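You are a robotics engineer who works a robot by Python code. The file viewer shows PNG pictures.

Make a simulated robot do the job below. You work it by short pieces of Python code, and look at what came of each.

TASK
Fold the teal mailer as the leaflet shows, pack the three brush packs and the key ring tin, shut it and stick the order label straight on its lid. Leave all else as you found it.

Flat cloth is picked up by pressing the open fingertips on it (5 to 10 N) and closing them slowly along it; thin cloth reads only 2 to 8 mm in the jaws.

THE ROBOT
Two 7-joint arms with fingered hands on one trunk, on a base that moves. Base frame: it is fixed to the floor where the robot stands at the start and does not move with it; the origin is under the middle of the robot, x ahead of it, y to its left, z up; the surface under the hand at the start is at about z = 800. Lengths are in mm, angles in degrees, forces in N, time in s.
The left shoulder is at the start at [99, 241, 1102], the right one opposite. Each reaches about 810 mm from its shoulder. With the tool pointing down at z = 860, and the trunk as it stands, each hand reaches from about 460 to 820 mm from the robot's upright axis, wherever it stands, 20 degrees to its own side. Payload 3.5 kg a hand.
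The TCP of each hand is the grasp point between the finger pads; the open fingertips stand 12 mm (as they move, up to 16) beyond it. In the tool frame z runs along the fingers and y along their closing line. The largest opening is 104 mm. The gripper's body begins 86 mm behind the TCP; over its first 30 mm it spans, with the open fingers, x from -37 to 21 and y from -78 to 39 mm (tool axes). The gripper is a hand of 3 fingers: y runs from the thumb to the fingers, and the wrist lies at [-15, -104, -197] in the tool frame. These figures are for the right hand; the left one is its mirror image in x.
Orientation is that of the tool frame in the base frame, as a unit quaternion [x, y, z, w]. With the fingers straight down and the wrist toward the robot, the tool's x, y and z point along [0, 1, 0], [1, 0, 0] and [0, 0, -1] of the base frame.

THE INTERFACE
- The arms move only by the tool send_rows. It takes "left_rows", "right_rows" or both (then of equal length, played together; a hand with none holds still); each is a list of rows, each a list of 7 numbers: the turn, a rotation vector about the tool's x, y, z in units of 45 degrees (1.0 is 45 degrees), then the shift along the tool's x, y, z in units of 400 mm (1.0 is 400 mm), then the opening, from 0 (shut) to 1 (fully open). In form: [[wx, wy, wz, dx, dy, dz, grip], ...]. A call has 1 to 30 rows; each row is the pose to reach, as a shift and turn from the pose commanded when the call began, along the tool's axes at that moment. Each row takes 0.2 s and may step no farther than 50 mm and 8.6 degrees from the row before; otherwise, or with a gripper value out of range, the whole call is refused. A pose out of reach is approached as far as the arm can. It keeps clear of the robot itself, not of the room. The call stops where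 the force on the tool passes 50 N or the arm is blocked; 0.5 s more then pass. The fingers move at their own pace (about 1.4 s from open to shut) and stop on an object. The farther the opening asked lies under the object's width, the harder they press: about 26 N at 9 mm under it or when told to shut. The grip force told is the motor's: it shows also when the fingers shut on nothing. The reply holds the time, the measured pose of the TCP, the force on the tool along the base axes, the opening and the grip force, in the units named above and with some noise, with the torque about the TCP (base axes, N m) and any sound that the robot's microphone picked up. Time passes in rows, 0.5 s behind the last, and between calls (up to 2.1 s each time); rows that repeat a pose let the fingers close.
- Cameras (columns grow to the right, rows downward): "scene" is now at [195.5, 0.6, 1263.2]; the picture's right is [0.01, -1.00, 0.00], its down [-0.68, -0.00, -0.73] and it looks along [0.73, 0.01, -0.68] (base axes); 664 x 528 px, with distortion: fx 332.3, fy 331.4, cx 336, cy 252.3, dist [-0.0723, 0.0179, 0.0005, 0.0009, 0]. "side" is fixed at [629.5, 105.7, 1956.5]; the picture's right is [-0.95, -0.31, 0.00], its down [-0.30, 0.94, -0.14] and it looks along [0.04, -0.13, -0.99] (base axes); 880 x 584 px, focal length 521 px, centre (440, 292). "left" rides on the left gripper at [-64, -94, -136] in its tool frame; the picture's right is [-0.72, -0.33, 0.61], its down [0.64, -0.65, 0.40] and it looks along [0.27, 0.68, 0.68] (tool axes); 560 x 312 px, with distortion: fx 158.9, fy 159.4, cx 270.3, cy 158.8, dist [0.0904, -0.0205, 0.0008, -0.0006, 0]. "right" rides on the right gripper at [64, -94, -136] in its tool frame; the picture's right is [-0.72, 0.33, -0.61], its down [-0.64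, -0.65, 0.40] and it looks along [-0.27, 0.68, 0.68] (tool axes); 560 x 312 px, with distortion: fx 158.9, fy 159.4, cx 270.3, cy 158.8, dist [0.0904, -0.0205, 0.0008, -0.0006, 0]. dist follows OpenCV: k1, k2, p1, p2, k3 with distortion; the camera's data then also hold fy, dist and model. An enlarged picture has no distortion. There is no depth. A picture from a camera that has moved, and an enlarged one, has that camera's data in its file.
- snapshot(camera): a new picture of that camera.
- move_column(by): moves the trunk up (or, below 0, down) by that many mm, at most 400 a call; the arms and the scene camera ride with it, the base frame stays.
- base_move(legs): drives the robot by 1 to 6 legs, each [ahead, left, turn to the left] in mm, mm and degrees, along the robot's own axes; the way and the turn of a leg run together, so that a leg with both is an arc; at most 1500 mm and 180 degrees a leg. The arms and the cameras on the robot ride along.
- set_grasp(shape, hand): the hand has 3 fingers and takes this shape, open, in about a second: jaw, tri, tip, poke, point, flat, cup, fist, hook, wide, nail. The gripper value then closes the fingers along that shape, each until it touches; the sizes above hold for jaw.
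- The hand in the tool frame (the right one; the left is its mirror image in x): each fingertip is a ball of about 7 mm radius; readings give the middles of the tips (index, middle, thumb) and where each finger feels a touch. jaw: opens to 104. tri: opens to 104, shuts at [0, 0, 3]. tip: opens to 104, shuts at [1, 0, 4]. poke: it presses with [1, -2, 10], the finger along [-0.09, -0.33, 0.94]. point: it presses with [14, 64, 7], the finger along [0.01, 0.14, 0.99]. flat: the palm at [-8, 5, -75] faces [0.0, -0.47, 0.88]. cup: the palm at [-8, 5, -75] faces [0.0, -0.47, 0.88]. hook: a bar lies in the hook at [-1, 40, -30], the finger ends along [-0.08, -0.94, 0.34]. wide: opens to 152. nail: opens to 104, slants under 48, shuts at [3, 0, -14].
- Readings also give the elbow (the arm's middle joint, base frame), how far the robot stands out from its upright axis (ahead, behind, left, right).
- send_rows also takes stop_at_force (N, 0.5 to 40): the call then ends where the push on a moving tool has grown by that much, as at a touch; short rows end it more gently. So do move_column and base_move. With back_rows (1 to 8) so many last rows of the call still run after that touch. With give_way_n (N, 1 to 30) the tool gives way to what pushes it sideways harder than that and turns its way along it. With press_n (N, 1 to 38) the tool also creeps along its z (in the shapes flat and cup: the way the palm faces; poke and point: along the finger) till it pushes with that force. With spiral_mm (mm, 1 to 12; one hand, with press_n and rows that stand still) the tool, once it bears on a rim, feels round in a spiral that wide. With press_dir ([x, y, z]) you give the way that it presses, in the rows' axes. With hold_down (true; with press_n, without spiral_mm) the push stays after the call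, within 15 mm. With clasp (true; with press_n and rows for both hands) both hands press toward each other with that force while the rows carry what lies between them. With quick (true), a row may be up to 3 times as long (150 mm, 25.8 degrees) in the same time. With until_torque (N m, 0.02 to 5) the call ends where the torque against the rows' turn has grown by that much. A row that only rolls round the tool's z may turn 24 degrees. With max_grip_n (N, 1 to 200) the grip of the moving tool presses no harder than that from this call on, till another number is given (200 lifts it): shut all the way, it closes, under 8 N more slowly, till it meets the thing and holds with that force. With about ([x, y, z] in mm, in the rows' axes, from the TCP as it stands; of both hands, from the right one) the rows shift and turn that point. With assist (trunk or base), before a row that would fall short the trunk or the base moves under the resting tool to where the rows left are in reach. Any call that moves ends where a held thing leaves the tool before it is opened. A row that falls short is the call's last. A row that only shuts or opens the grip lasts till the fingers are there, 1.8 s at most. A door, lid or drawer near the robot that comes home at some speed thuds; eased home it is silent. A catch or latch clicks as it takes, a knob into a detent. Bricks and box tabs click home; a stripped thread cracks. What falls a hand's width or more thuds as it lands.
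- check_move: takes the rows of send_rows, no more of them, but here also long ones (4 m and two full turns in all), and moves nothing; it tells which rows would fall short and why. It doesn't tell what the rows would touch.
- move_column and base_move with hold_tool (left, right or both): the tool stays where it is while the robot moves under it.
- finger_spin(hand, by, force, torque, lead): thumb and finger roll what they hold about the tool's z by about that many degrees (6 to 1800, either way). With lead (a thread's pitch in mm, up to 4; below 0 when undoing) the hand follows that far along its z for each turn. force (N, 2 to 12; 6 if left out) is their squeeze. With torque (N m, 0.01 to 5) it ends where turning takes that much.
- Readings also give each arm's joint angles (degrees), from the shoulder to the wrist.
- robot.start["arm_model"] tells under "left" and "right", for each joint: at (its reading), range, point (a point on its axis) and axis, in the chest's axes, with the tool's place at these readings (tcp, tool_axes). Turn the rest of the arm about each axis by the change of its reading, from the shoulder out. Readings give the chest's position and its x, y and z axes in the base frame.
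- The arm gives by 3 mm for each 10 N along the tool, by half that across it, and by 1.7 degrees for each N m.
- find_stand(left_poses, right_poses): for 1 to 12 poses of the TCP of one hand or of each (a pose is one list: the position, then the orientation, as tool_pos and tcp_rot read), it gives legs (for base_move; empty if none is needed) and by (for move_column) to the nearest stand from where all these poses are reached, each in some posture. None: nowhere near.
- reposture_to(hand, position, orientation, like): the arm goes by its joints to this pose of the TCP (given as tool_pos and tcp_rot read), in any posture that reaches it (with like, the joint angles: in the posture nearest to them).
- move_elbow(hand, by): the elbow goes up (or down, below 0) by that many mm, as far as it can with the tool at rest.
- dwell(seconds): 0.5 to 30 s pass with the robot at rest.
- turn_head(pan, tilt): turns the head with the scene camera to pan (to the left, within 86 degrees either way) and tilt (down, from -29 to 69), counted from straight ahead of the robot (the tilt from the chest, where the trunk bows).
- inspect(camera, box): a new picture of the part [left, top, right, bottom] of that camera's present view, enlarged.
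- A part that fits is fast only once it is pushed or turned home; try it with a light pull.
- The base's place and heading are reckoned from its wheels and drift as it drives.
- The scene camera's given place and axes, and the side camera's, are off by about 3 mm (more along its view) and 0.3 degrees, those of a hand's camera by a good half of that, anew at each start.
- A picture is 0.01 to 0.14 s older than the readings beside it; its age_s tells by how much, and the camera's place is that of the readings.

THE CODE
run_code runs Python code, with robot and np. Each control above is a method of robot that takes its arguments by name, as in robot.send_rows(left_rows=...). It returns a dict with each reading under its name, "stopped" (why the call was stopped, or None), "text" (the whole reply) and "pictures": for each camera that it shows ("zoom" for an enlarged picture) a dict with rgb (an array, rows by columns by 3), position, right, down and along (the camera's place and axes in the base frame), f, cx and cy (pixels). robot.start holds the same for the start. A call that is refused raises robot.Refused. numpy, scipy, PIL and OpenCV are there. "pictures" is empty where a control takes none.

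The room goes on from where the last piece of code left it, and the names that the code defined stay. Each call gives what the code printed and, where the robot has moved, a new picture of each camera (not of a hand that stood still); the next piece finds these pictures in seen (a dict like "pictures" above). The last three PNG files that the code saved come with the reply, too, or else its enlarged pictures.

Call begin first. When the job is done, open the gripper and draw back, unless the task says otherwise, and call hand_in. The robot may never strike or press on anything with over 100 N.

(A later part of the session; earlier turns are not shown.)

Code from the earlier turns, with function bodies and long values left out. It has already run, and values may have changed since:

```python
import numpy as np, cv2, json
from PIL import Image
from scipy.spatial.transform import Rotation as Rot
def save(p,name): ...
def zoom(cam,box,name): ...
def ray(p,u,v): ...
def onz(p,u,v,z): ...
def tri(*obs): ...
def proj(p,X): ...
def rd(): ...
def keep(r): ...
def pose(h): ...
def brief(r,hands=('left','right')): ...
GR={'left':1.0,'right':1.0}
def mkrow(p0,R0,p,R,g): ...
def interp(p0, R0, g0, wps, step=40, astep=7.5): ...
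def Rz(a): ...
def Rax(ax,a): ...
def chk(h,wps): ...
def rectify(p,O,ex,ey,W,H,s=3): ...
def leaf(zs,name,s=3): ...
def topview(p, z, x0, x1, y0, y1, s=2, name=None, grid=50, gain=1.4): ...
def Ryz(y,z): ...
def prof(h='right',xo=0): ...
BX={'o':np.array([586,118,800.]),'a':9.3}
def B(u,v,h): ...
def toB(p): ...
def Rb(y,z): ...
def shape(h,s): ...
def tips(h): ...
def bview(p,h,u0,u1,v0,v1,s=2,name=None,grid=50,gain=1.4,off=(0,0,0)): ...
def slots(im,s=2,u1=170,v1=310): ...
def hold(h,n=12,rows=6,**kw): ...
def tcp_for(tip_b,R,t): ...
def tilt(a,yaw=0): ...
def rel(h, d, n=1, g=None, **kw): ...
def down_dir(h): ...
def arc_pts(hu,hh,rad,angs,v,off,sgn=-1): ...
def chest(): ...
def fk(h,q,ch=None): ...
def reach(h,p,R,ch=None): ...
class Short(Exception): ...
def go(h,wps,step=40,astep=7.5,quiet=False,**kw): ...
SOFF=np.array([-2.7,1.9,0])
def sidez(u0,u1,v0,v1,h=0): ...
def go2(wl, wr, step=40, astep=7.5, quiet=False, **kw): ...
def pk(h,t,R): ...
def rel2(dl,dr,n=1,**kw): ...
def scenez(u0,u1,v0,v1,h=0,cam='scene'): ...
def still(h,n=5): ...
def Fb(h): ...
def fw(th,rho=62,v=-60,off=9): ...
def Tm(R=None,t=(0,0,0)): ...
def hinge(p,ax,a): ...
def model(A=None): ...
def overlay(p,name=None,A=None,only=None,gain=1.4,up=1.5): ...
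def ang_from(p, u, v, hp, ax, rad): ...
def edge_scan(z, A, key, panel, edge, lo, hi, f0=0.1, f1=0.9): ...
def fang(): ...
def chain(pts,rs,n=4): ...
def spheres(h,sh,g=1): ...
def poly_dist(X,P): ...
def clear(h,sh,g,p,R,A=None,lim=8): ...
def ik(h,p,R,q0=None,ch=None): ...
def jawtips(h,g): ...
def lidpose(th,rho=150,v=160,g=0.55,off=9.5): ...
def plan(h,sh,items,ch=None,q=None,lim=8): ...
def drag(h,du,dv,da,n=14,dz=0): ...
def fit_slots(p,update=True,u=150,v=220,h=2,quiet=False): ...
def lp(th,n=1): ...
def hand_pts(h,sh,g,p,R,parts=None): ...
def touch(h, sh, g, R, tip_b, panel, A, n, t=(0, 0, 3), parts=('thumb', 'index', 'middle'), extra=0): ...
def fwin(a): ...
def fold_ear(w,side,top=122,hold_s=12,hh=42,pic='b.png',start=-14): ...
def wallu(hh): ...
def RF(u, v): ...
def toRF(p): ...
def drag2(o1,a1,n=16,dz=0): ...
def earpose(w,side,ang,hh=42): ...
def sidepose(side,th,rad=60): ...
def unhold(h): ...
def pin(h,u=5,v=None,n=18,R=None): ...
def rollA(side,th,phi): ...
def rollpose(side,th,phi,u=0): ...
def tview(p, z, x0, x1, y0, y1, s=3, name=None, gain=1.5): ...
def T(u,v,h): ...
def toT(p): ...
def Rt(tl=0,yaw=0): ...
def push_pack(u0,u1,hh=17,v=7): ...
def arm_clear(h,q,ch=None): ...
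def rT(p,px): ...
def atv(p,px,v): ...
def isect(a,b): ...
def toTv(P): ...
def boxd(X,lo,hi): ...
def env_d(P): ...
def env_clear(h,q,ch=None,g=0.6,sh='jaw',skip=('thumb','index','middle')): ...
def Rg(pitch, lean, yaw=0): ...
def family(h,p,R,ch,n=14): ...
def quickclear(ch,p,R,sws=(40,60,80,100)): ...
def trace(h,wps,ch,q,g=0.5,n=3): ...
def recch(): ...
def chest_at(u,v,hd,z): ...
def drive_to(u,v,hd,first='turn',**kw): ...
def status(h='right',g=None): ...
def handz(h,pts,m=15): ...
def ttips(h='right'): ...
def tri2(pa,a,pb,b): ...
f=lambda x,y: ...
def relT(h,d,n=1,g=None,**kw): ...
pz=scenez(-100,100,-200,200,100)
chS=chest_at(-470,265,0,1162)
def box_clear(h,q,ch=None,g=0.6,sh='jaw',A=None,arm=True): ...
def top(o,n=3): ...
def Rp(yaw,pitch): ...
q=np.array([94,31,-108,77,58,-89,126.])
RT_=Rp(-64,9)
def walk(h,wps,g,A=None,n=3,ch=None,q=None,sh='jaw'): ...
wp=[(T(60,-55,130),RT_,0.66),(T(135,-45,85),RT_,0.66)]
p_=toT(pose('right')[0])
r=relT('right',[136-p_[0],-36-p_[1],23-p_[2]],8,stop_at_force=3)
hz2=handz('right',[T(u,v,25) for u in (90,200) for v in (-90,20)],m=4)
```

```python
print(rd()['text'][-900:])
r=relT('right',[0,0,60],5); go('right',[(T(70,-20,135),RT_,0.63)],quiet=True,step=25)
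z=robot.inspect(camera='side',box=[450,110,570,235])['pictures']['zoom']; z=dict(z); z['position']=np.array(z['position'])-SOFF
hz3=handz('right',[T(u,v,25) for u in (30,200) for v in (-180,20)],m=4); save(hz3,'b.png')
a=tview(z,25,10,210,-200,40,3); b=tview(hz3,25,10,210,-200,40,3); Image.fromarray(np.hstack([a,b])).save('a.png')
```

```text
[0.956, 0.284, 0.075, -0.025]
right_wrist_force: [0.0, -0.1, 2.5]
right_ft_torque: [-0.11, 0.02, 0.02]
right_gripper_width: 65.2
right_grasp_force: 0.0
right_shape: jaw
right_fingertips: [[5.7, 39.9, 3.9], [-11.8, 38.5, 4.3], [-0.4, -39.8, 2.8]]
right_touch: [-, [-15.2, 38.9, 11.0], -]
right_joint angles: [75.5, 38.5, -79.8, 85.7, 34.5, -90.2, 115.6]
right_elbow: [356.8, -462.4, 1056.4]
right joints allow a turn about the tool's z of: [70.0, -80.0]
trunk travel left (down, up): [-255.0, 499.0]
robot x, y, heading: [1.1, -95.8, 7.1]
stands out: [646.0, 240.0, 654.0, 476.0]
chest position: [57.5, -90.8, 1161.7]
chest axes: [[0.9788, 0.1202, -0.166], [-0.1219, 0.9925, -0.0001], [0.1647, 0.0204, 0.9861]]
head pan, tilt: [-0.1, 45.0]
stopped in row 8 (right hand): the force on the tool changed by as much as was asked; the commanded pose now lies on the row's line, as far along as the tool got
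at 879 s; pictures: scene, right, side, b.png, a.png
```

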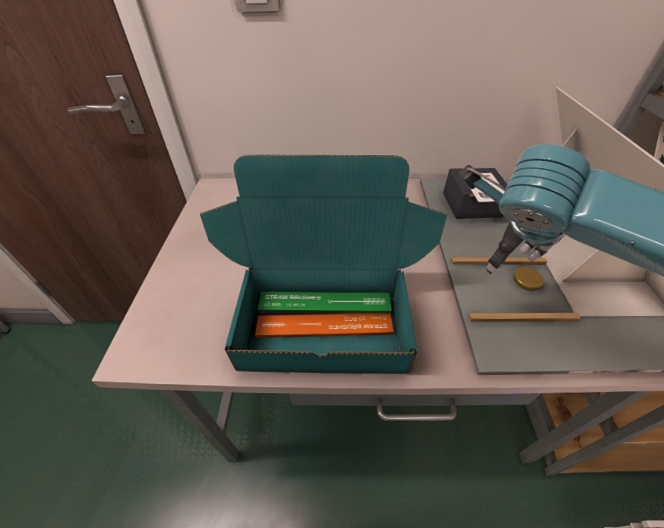

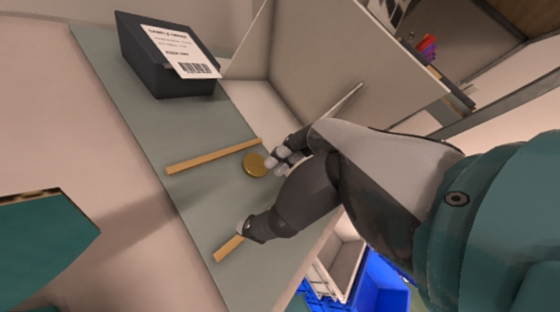

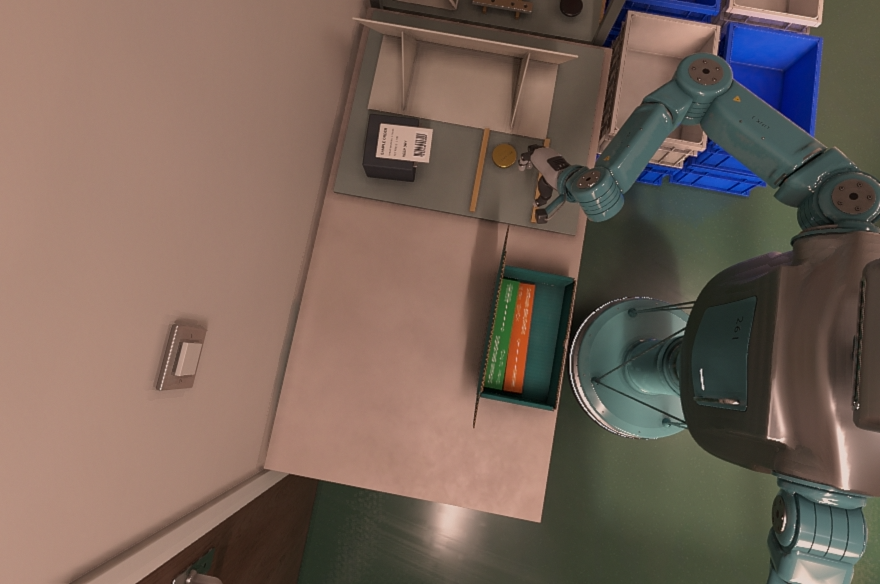

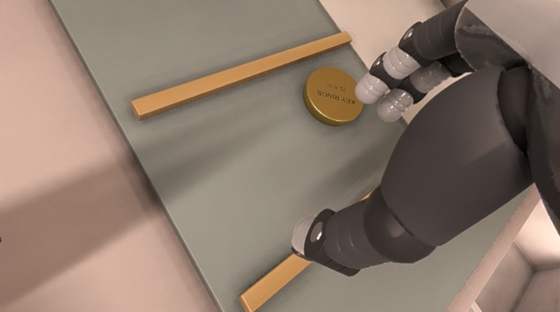

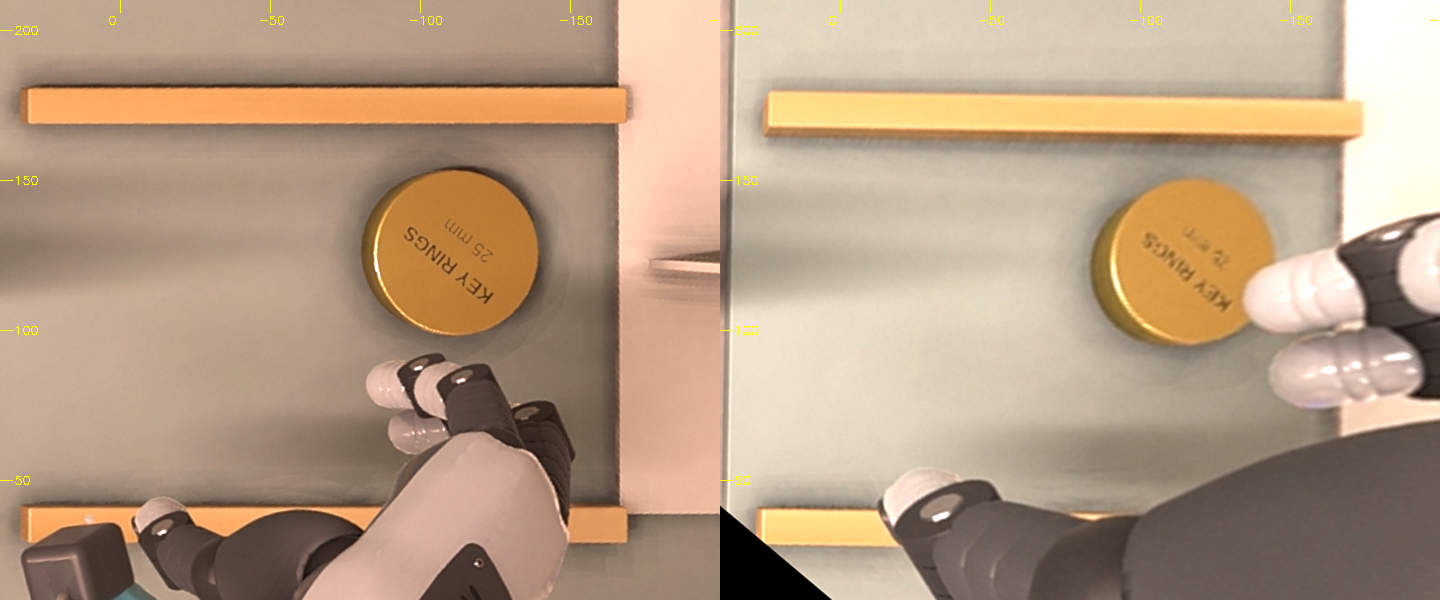

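```python
RT_=Rt(0,-62)
wp=[(T(124,-117,95),RT_,0.66),(T(124,-117,62),RT_,0.66)]
if walk('right',wp,0.66,n=1)>10:
    go('right',wp,step=25,quiet=True); status()
    hz2=handz('right',[T(u,v,25) for u in (80,180) for v in (-170,-70)],m=4); save(hz2,'a.png')
    tview(hz2,27,70,190,-180,-60,5,'b.png')
```

```text
[ 124. -117.   95.] d464 e0 [88, 47, -84, 86, 46, -93, 101] [('fa/board', 88), ('palm/board', 91), ('cam/wR', 91)]
[ 124. -117.   62.] d470 e0 [93, 46, -98, 84, 50, -85, 106] [('cam/wR', 83), ('fa/board', 86), ('wrist/wR', 97)]
TCP [ 124.7 -116.4   64.6] el [-176. -175.  284.] j [80, 46, -77, 84, 40, -93, 99] F [0.3 0.5 0.8] [('middle/table', 42), ('index/table', 43), ('thumb/table', 44), ('fa/board', 89)]
at 881 s; pictures: scene, right, side, a.png, b.png
```

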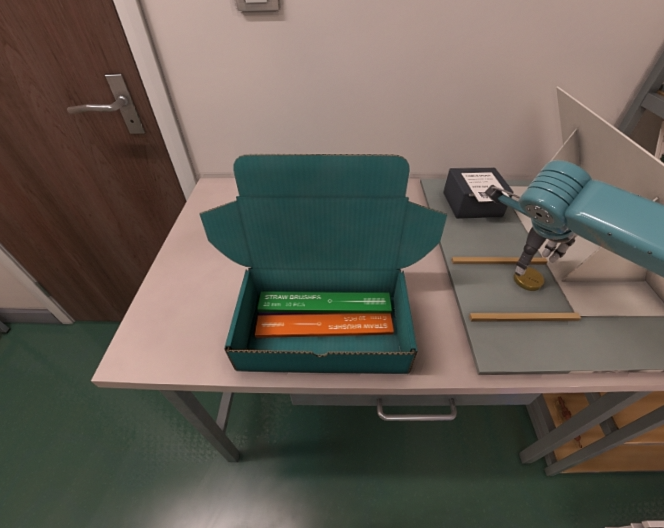

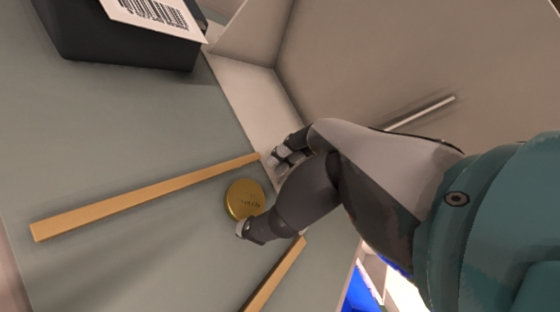

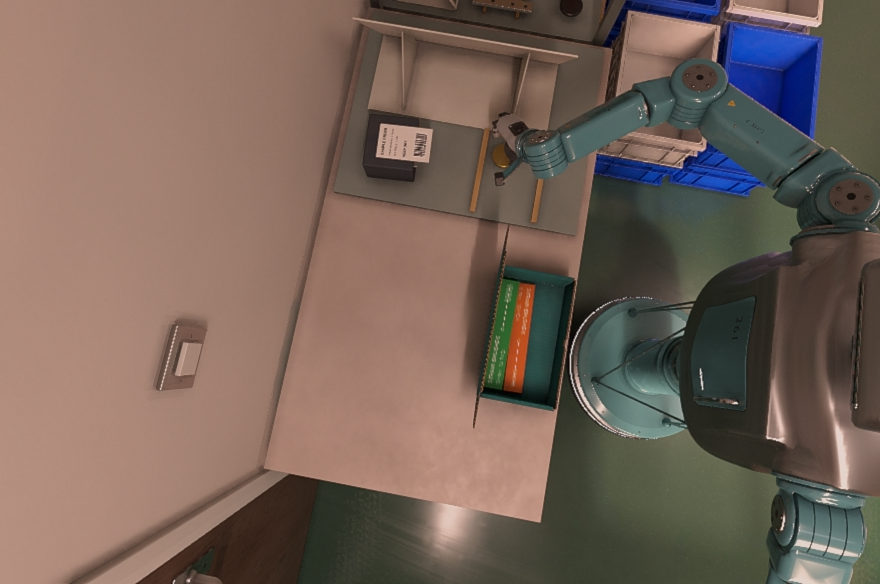

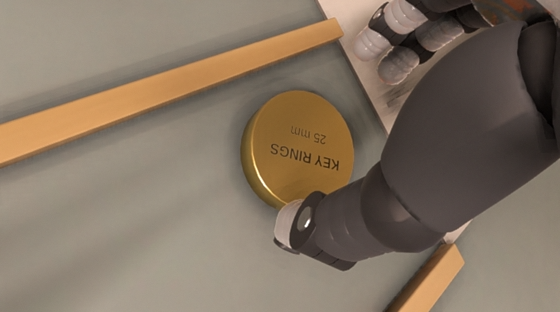

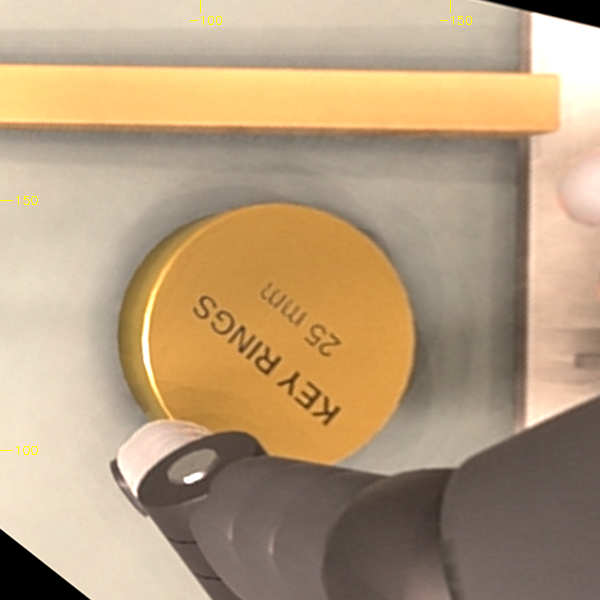

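```python
p_=toT(pose('right')[0]); r=relT('right',[123.5-p_[0],-115.3-p_[1],45-p_[2]],4)
p_=toT(pose('right')[0]); r=relT('right',[123.5-p_[0],-115.3-p_[1],25-p_[2]],8,stop_at_force=3); status(); print(ttips(),r['stopped'],r['right_touch'])
hz2=handz('right',[T(u,v,25) for u in (80,180) for v in (-170,-70)],m=4); save(hz2,'a.png')
```

```text
TCP [ 124.2 -118.6   25.4] el [-178. -171.  272.] j [76, 45, -80, 81, 38, -88, 101] F [ 0.2 -0.1 -0.1] [('middle/table', 4), ('index/table', 5), ('thumb/table', 6), ('palm/table', 91)]
Traceback (most recent call last):
  File "code138", line 2, in <module>
    p_=toT(pose('right')[0]); r=relT('right',[123.5-p_[0],-115.3-p_[1],25-p_[2]],8,stop_at_force=3); status(); print(ttips(),r['stopped'],r['right_touch'])
                                                                                                                                          ~^^^^^^^^^^^^^^^
KeyError: 'right_touch'
at 884 s; pictures: scene, right, side
```

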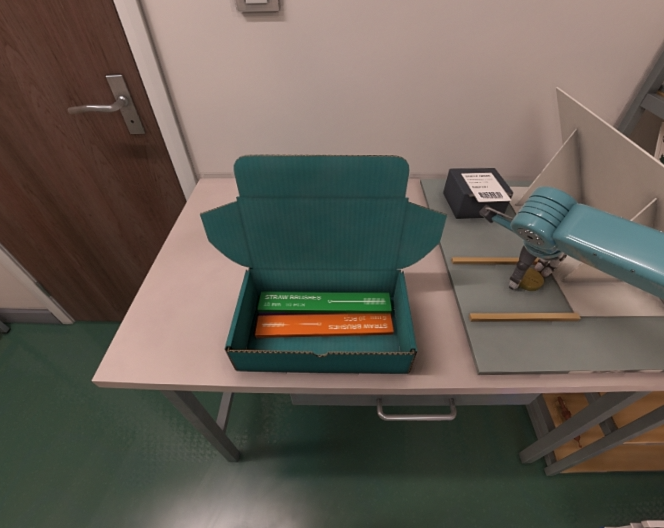

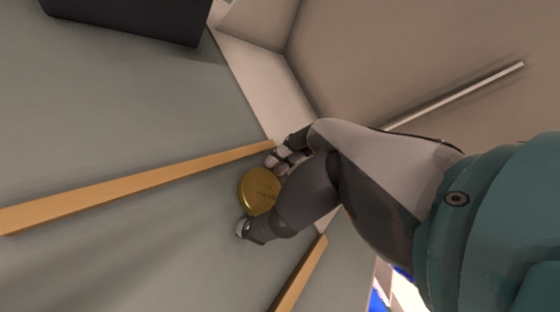

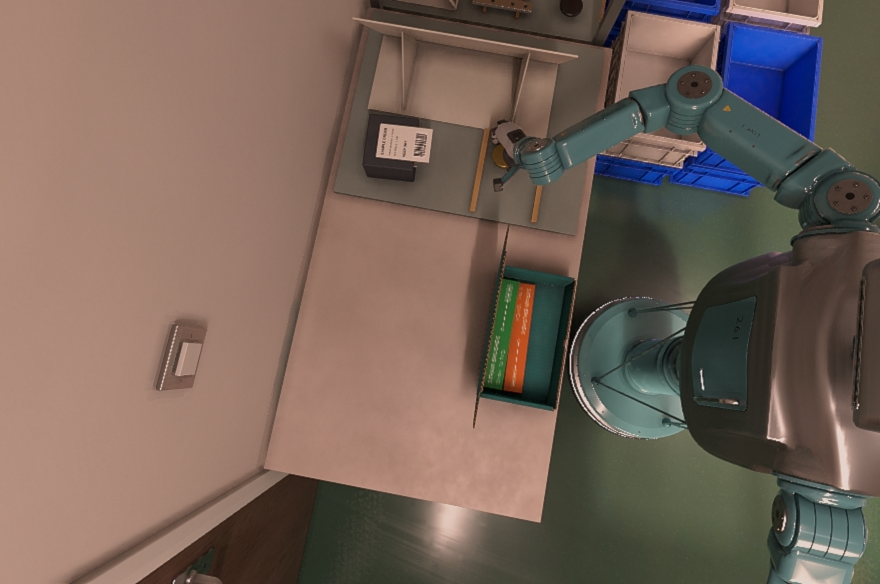

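```python
r=relT('right',[0,1.5,-1],2,stop_at_force=3)
rows=[[0,0,0,0,0,0,g] for g in [0.62,0.58,0.54,0.5,0.42,0.35,0.35,0.35,0.35]]
r=keep(robot.send_rows(right_rows=rows,max_grip_n=14)); GR['right']=0.35; brief(r,('right',)); print(ttips(),r.get('right_touch'))
r=relT('right',[0,0,40],6); brief(r,('right',)); print(r.get('right_touch'))
hz2=handz('right',[T(u,v,65) for u in (80,180) for v in (-170,-70)],m=4); save(hz2,'a.png')
```

```text
t=887.0 stop=None
 right p=[ 637.6 -399.4  825.9] F=[0.4 0.5 0.3] w=47.3 gf=14.1 y=[0.58, -0.81, 0.0] z=[0.0, -0.0, -1.0] j=[76, 44, -80, 81, 38, -88, 101]
  right joints allow a turn about the tool's z of: [60.0, -140.0]
[[ 144.2 -140.4   21.7]
 [ 129.9 -150.5   22.1]
 [ 109.7  -89.2   22.9]] [[4.8, 26.5, 4.4], [-10.2, 28.0, 3.7], [0.0, -24.7, 4.3]]
t=888.9 stop=None
 right p=[ 637.1 -398.3  865. ] F=[ 0.1 -0.2  0.3] w=47.3 gf=14.1 y=[0.58, -0.81, 0.0] z=[0.0, -0.0, -1.0] j=[80, 46, -78, 84, 40, -93, 99]
  right joints allow a turn about the tool's z of: [60.0, -140.0]
[[5.1, 26.8, 4.1], [-10.0, 27.8, 3.8], [0.3, -24.5, 3.4]]
at 889 s; pictures: scene, right, side, a.png
```

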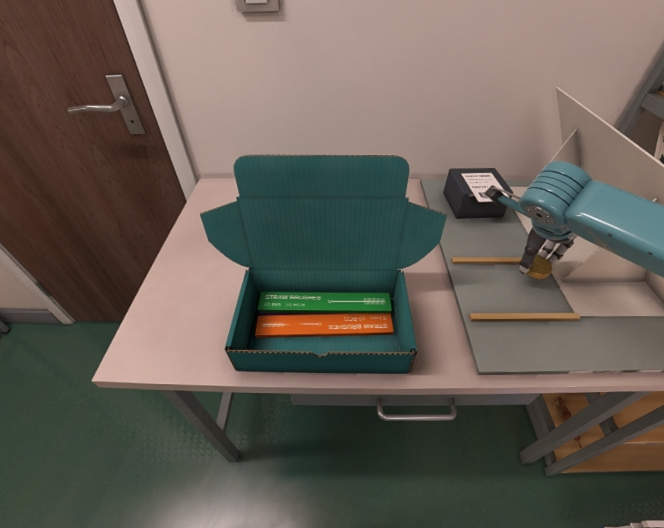

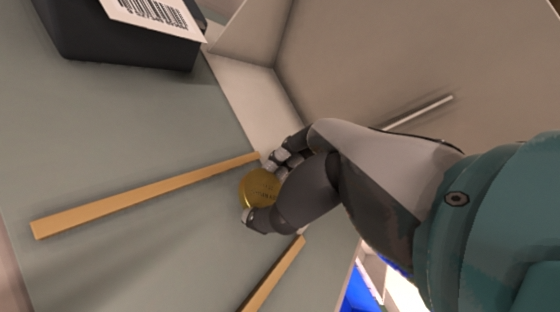

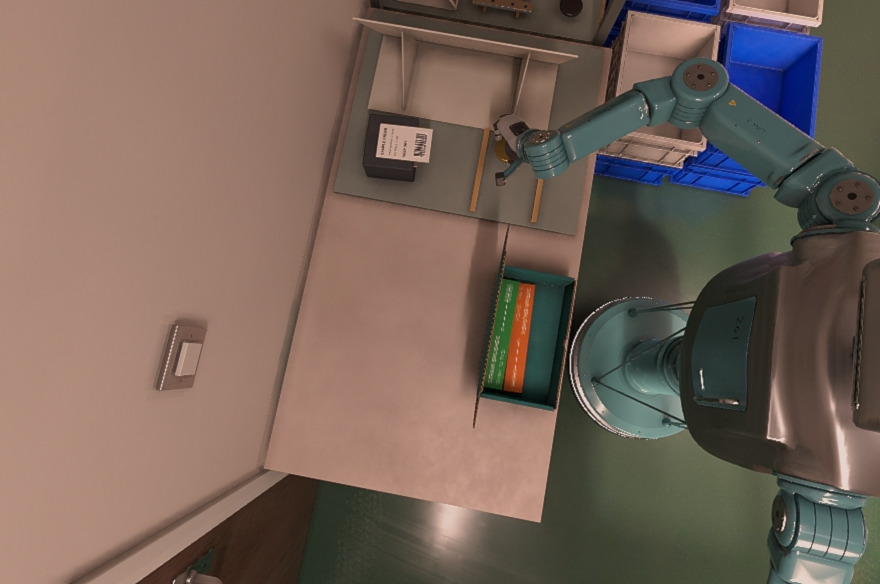

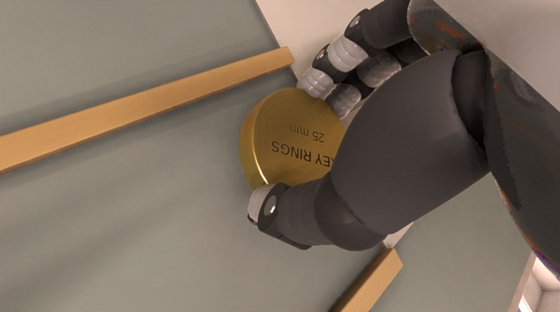

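```python
R_=tilt(0,-66)
wp=[(T(90,-100,130),Rt(0,-62),0.35),(T(-10,-30,140),Rt(0,-55),0.35),(B(-35,-160,135),tilt(0,-58),0.35),(B(-10,-50,120),R_,0.35),(B(0,-45,60),R_,0.35)]
if walk('right',wp,0.5,n=2)>8:
    go('right',wp,step=25,quiet=True); status(); print(toB(pose('right')[0]))
    hz2=handz('right',[B(u,v,25) for u in (-60,80) for v in (-130,30)],m=4); save(hz2,'a.png')
    bview(hz2,31,-80,90,-140,40,4,'b.png',grid=20)
```

```text
[ 107. -107.   98.] d446 e0 [97, 49, -98, 92, 52, -91, 108] [('cam/wR', 79), ('palm/board', 98), ('fa/board', 100)]
[  90. -100.  130.] d426 e0 [109, 50, -109, 98, 60, -91, 112] [('palm/board', 88), ('cam/wR', 91), ('fa/board', 121)]
[ 40. -65. 135.] d369 e0 [114, 52, -114, 113, 61, -94, 120] [('cam/wR', 87), ('cam/T', 107), ('cam/lid', 113)]
[-10. -30. 140.] d314 e0 [119, 51, -118, 126, 64, -96, 129] [('cam/T', 119), ('cam/wR', 119), ('cam/lid', 126)]
[-16.  50. 138.] d327 e0 [122, 33, -120, 123, 74, -95, 144] [('thumb/SR', 85), ('thumb/F', 94), ('cam/T', 98)]
[-23. 129. 135.] d358 e0 [123, 16, -120, 116, 84, -93, 153] [('thumb/SR', 49), ('thumb/F', 54), ('index/SR', 62)]
[-10. 184. 128.] d408 e0 [122, 4, -120, 103, 91, -92, 154] [('middle/SR', 39), ('index/SR', 40), ('thumb/F', 56)]
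[  2. 239. 120.] d460 e0 [118, -7, -119, 87, 94, -95, 153] [('cam/T', 59), ('middle/SR', 59), ('thumb/F', 61)]
[  7. 242.  90.] d469 e0 [112, -7, -118, 84, 89, -96, 154] [('middle/SR', 45), ('cam/T', 52), ('cam/lid', 52)]
[ 12. 244.  60.] d480 e0 [105, -7, -117, 81, 83, -97, 153] [('middle/SR', 40), ('cam/lid', 44), ('cam/T', 49)]
TCP [ 13.3 241.2  59.5] el [-97.  63. 315.] j [92, -3, -101, 80, 66, -110, 149] F [-0.4  0.2 -0.7] [('middle/table', 37), ('index/table', 37), ('thumb/table', 38), ('palm/table', 123)]
[  1.  -48.1  59.5]
at 894 s; pictures: scene, right, side, a.png, b.png
```

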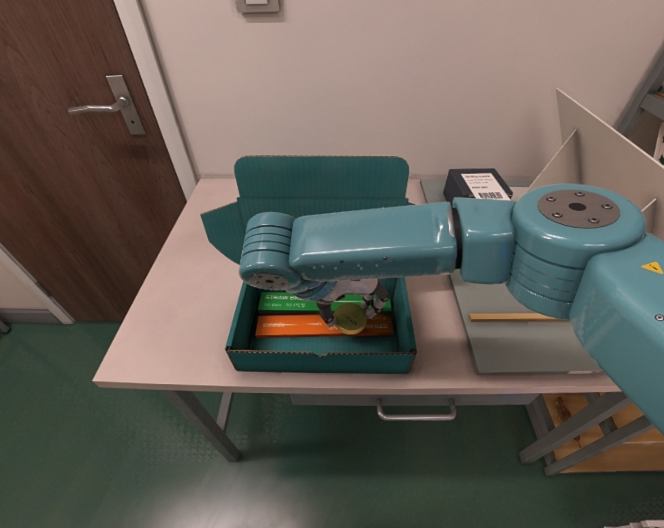

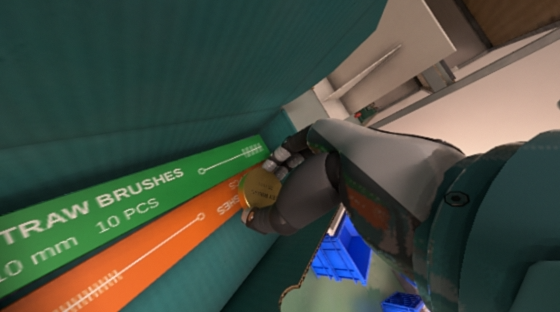

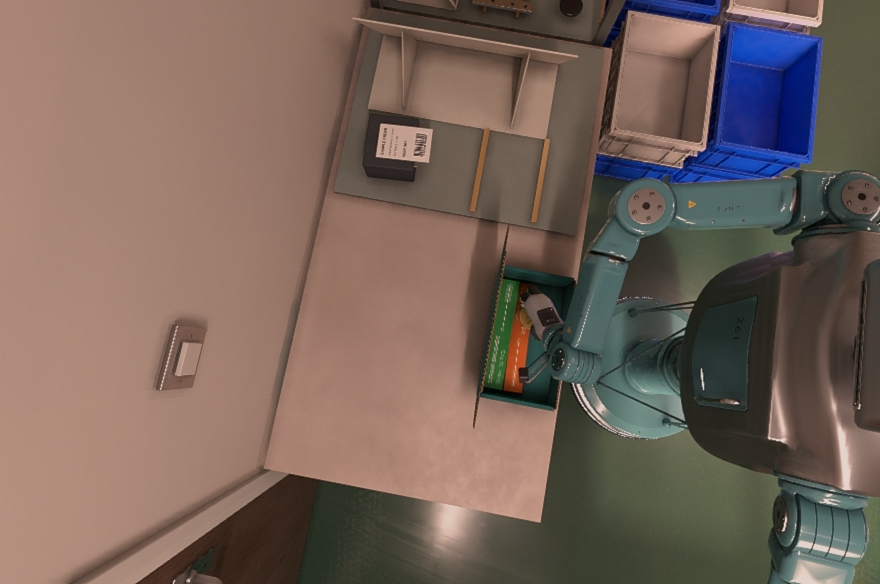

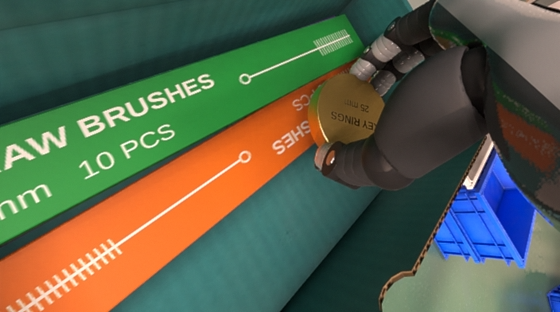

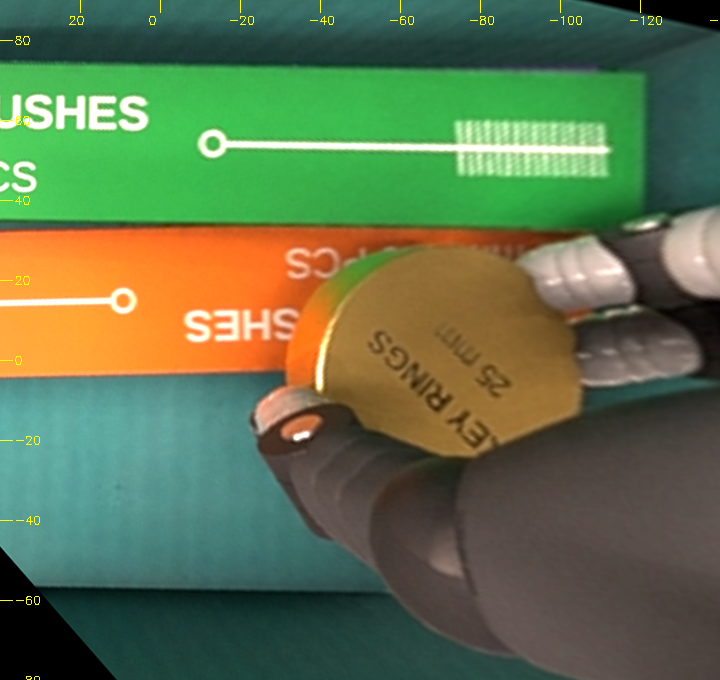

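```python
R_=tilt(0,-71)
wp=[(B(4,-15,52),R_,0.35)]
walk('right',wp+[(B(4,-15,32),R_,0.35)],0.58,n=1)
go('right',wp,step=20,quiet=True)
p_=toB(pose('right')[0]); r=rel('right',[4.3-p_[0],-15-p_[1],27-p_[2]],12,stop_at_force=3); brief(r,('right',)); print(toB(pose('right')[0]))
hz2=handz('right',[B(u,v,25) for u in (-40,60) for v in (-80,50)],m=4); save(hz2,'a.png')
bview(hz2,33,-60,80,-90,60,4,'b.png',grid=20)
```

```text
[ 16. 274.  52.] d513 e0 [100, -14, -114, 68, 82, -101, 152] [('cam/lid', 30), ('cam/wL', 38), ('cam/T', 39)]
[ 16. 274.  32.] d518 e0 [96, -14, -113, 66, 78, -101, 152] [('cam/lid', 29), ('cam/wL', 37), ('index/K', 45)]
t=897.7 stop=None
 right p=[481.8 -24.5 827.5] F=[0.  0.2 0.3] w=47.2 gf=14.0 y=[0.44, -0.9, 0.0] z=[0.0, -0.0, -1.0] j=[86, -12, -99, 65, 61, -111, 148]
  right joints allow a turn about the tool's z of: [30.0, -130.0]
[  4.1 -13.8  27.5]
at 898 s; pictures: scene, right, side, a.png, b.png
```

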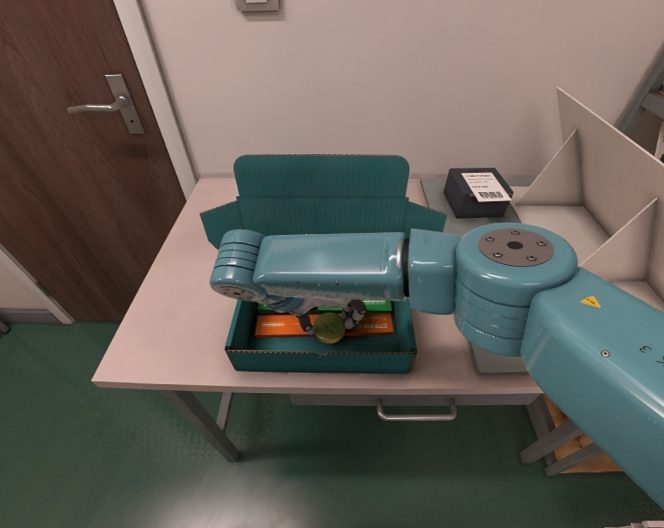

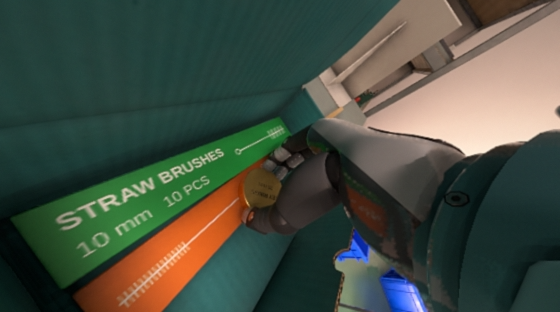

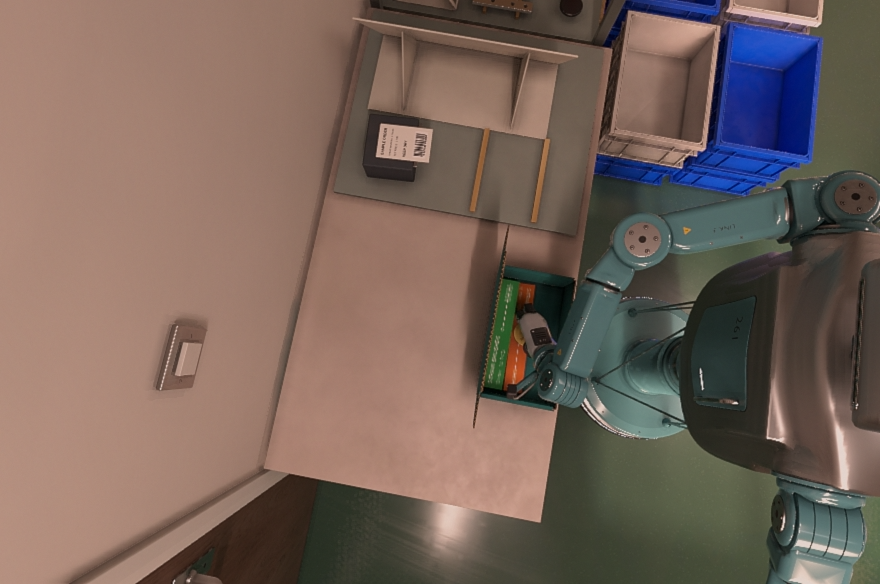

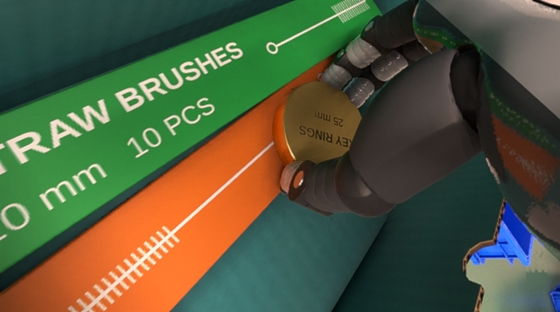

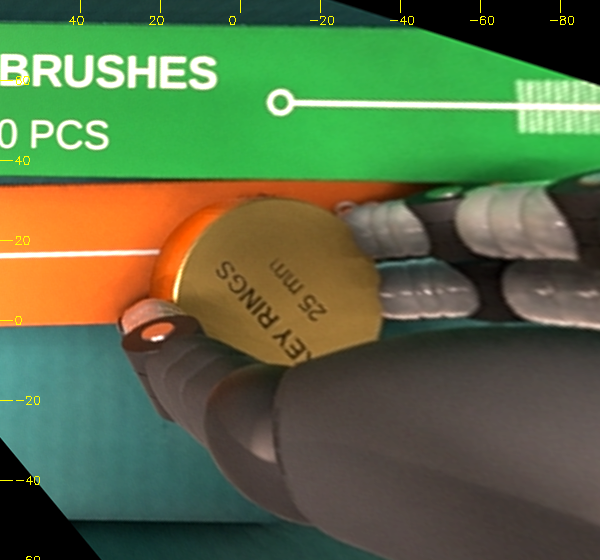

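```python
r=rel('right',[2,0,0],2)
r=rel('right',[0,0,-6],6,stop_at_force=2.5); brief(r,('right',)); print(toB(pose('right')[0]),r.get('right_touch'))
r=rel('right',[0,0,0.5],5,g=0.59); brief(r,('right',))
r=rel('right',[-3,0,30],5); go('right',[(B(-10,-40,110),tilt(0,-62),0.59),(B(-40,-150,140),tilt(5,-40),0.4)],quiet=True,step=25)
z=sidez(-100,120,-170,170,100)
a=bview(z,29,-90,90,-150,150,3,'a.png',grid=20); status()
```

```text
t=899.6 stop=stopped in row 3 (right hand): the force on the tool changed by as much as was asked; the commanded pose now lies on the row's line, as far along as the tool got
 right p=[483.6 -22.9 826.1] F=[0.7 0.5 1. ] w=47.2 gf=13.9 y=[0.44, -0.9, 0.0] z=[0.0, -0.0, -1.0] j=[86, -12, -99, 64, 61, -110, 147]
  right joints allow a turn about the tool's z of: [30.0, -130.0] | stopped in row 3 (right hand): the force on the tool changed by as much as was asked; the commanded pose now lies on the row's line, as far along as the tool got
[  6.1 -12.4  26.1] [[5.0, 27.2, 4.1], [-8.4, 27.5, 3.9], [-0.2, -24.2, 4.3]]
t=901.7 stop=None
 right p=[483.1 -23.1 826.8] F=[-1.  -0.6 -0.8] w=61.4 gf=0.1 y=[0.44, -0.9, 0.0] z=[0.0, -0.0, -1.0] j=[86, -12, -99, 64, 61, -111, 147]
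  right joints allow a turn about the tool's z of: [30.0, -130.0]
TCP [-25.1 142.1 140.5] el [-109.  -49.  435.] j [117, 19, -113, 124, 70, -100, 143] F [-0.  -0.1 -0.3] [('thumb/table', 118), ('middle/table', 121), ('index/table', 121), ('ua/board', 206)]
at 905 s; pictures: scene, right, side, a.png
```

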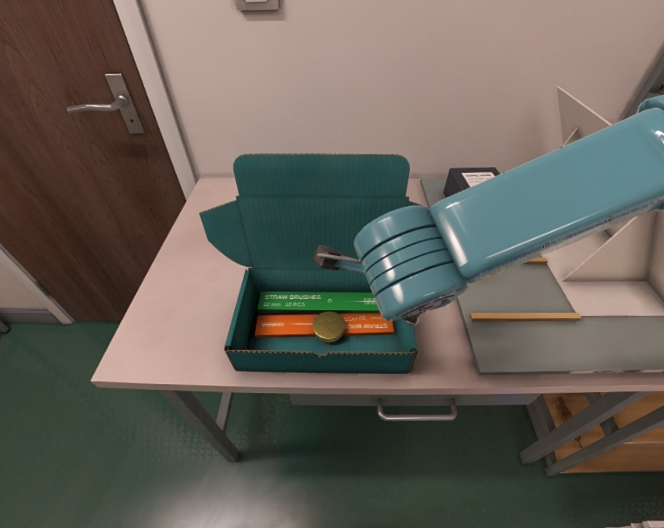

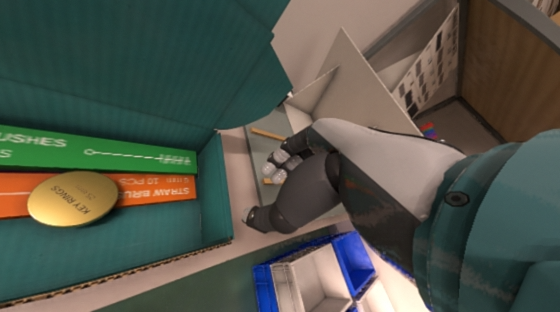

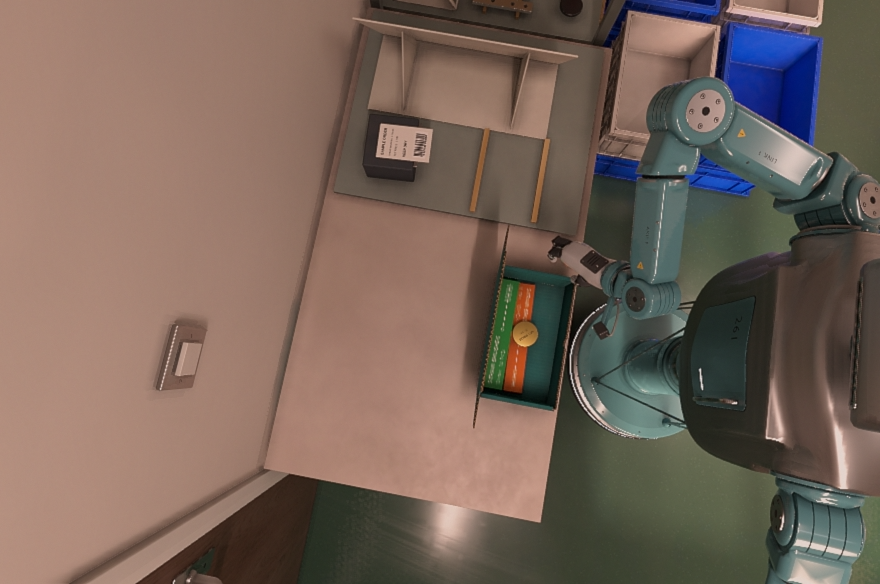

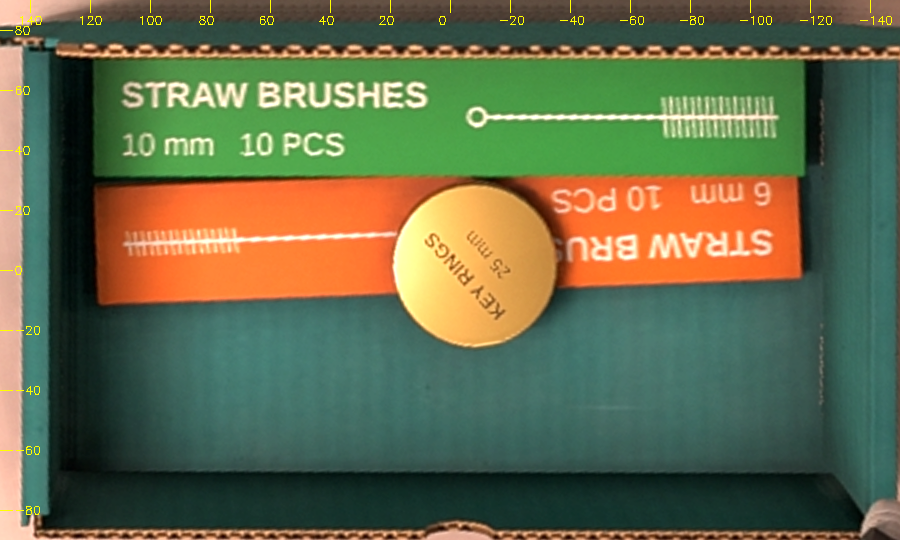

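```python
def lidframe(A=None):
    P=model(A)['lid']; o=(P[0]+P[3])/2; er=(P[1]-P[0])/np.linalg.norm(P[1]-P[0]); nin=np.array([-er[2],0,er[0]])  # nin: inner side
    return o,er,nin
def wingpt(s,beta,rho,d,off=0,A=None):
    o,er,nin=lidframe(A); b=np.radians(beta); ed=np.cos(b)*np.array([0,s,0])+np.sin(b)*nin; nout=np.sin(b)*np.array([0,s,0])-np.cos(b)*nin
    return o+rho*er+np.array([0,s*127.5,0])+d*ed+off*nout,nout
def handsdist(wl,wr,shl='jaw',shr='jaw'):
    SL=np.concatenate(list(spheres('left',shl,wl[2]).values())); SR=np.concatenate(list(spheres('right',shr,wr[2]).values()))
    a=wl[0]+wl[1].apply(SL[:,:3]); b=wr[0]+wr[1].apply(SR[:,:3])
    return (np.linalg.norm(a[:,None]-b[None],axis=2)-SL[:,3][:,None]-SR[:,3][None]).min()
def holdpose(v,g=0.0,rho=141,dz=0):
    o,er,nin=lidframe(); th=np.degrees(np.arctan2(er[2],er[0]))
    return (B(*(o+(rho+3.5+dz)*er+[0,v,0])),tilt(th-90,0),g)
def pushpose(h,beta,R_,rho=100,d=47,extra=0):
    s=1 if h=='left' else -1; tp,no=wingpt(s,beta,rho,d,9); k='wL' if s>0 else 'wR'
    return touch(h,'jaw',0,R_,tp,k,{k:beta},-no,extra=extra)
print(lidframe())
chS=chest_at(-450,290,0,1200)
hp=holdpose(-50); q,e=ik('left',hp[0],hp[1],np.array([100,20,-90,90,60,-80,90.]),chS); print('hold L',np.round(q),e,reach('left',hp[0],hp[1],chS),clear('left','jaw',0.25,hp[0],hp[1],None,10))
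for a,yw in ((30,60),(45,60),(45,90),(60,75)):
    print(a,yw); q=np.array([80,40,-60,90,30,-80,30.])
    for be in (0,40,80,118):
        w_=pushpose('right',be,tilt(a,yw)); q,e=ik('right',w_[0],w_[1],q,chS)
        print('  ',be,np.round(toB(w_[0])),'d%.0f e%.0f'%(reach('right',w_[0],w_[1],chS),e),np.round(q).astype(int).tolist(),clear('right','jaw',0,w_[0],w_[1],{'wR':be},8),'hh %.0f'%handsdist(hp,w_),top(env_clear('right',q,chS,0)[0],1))
```

```text
(array([78.3,  0. , 75. ]), array([0.1, 0. , 1. ]), array([-1. ,  0. ,  0.1]))
hold L [106.   3. -96.  80.  67. -79.  81.] 0.001426781060833348 480.78762355556415 []
30 60
   0 [ 110. -176.  176.] d448 e0 [51, 48, -40, 91, 104, -47, -47] ['thumb/wR 0'] hh 99 [('fa/board', 90)]
   40 [  68. -176.  179.] d408 e0 [42, 52, -33, 103, 100, -46, -41] ['index/wR 0'] hh 100 [('wrist/board', 104)]
   80 [  41. -155.  180.] d377 e0 [38, 53, -32, 111, 93, -44, -33] ['index/wR 0', 'middle/wR 7'] hh 83 [('fa/board', 132)]
   118 [  34. -123.  181.] d365 e0 [39, 50, -34, 114, 84, -43, -25] ['index/wR 3', 'middle/wR -0'] hh 55 [('fa/board', 156)]
45 60
   0 [ 107. -176.  175.] d455 e0 [40, 46, -32, 89, 123, -42, -70] ['thumb/wR 0', 'index/wR 4'] hh 102 [('wrist/board', 82)]
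   40 [  66. -176.  178.] d418 e0 [28, 46, -20, 100, 114, -43, -63] ['index/wR 0'] hh 104 [('wrist/board', 90)]
   80 [  41. -154.  180.] d389 e0 [23, 44, -16, 108, 106, -42, -56] ['index/wR 0'] hh 92 [('wrist/board', 119)]
   118 [  36. -120.  180.] d376 e0 [23, 40, -19, 111, 97, -41, -49] ['index/wR -0', 'middle/wR 1'] hh 62 [('wrist/board', 152)]
45 90
   0 [ 103. -177.  176.] d556 e0 [60, 27, -27, 46, 120, -92, -88] ['thumb/wR 7', 'index/wR 0'] hh 101 [('wrist/board', 61)]
   40 [  68. -177.  178.] d523 e0 [51, 32, -24, 63, 122, -87, -81] ['index/wR -0'] hh 101 [('wrist/board', 60)]
   80 [  42. -153.  180.] d492 e0 [44, 32, -20, 76, 119, -83, -76] ['index/wR 0', 'middle/wR 3'] hh 85 [('wrist/board', 83)]
   118 [  35. -124.  180.] d479 e0 [42, 30, -20, 81, 116, -80, -72] ['index/wR 8', 'middle/wR -0'] hh 61 [('wrist/board', 111)]
60 75
   0 [ 105. -177.  175.] d527 e0 [42, 25, -10, 62, 123, -78, -87] ['thumb/wR 4', 'index/wR 0'] hh 103 [('wrist/board', 82)]
   40 [  67. -177.  177.] d494 e0 [32, 23, 0, 76, 116, -80, -80] ['index/wR -0'] hh 106 [('wrist/board', 81)]
   80 [  41. -153.  179.] d464 e0 [26, 20, 2, 86, 113, -77, -76] ['index/wR 0', 'middle/wR 7'] hh 92 [('wrist/board', 102)]
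   118 [  36. -122.  180.] d451 e0 [25, 17, 0, 90, 110, -74, -74] ['index/wR 4', 'middle/wR -0'] hh 66 [('fa/table', 107)]
at 905 s; pictures: none, as the robot has not moved
```

```python
go('right',[(B(-30,-260,170),tilt(20,20),0.0)],quiet=True); status()
r=keep(robot.move_column(by=38))
drive_to(-452,290,0)
pl=B(-40,430,330); Rl=tilt(5,-10); ql,e=ik('left',pl,Rl,np.array([100,60,-90,100,60,-80,80.])); print(np.round(ql),e,reach('left',pl,Rl))
assert e<1
r=keep(robot.reposture_to(hand='left',position=[float(x) for x in pl],orientation=[float(x) for x in Rl.as_quat()],like=[float(x) for x in ql])); brief(r)
pz=scenez(-100,100,-210,210,300); overlay(pz,'a.png',only=['F','K','SL','SR','lid','T','wL','wR'],up=1.3)
z=sidez(-100,130,-220,220,300); overlay(z,'b.png',only=['F','K','SL','SR','lid','T','wL','wR'],up=1.3)
```

```text
t=906.8 stop=None
 right p=[ 468.5 -222.9  954.5] F=[ 0.1 -0.2  0.6] w=0.5 gf=0.0 y=[0.97, -0.03, 0.22] z=[0.22, 0.03, -0.97] j=[126, 43, -127, 144, 38, -82, 120]
  right hand out of reach, approached as far as the arm can: row 5 (row 5: joint 4 at its end (1 is at the shoulder); short by 4.0 mm and 2.0 degrees) | right joints allow a turn about the tool's z of: [60.0, 0.0]
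Traceback (most recent call last):
  File "code144", line 1, in <module>
    go('right',[(B(-30,-260,170),tilt(20,20),0.0)],quiet=True); status()
    ~~^^^^^^^^^^^^^^^^^^^^^^^^^^^^^^^^^^^^^^^^^^^^^^^^^^^^^^^^
  File "code23", line 33, in go
    brief(r,(h,)); raise Short(str(r['stopped']))
                   ^^^^^^^^^^^^^^^^^^^^^^^^^^^^^^
Short: None
at 907 s; pictures: scene, right, side
```

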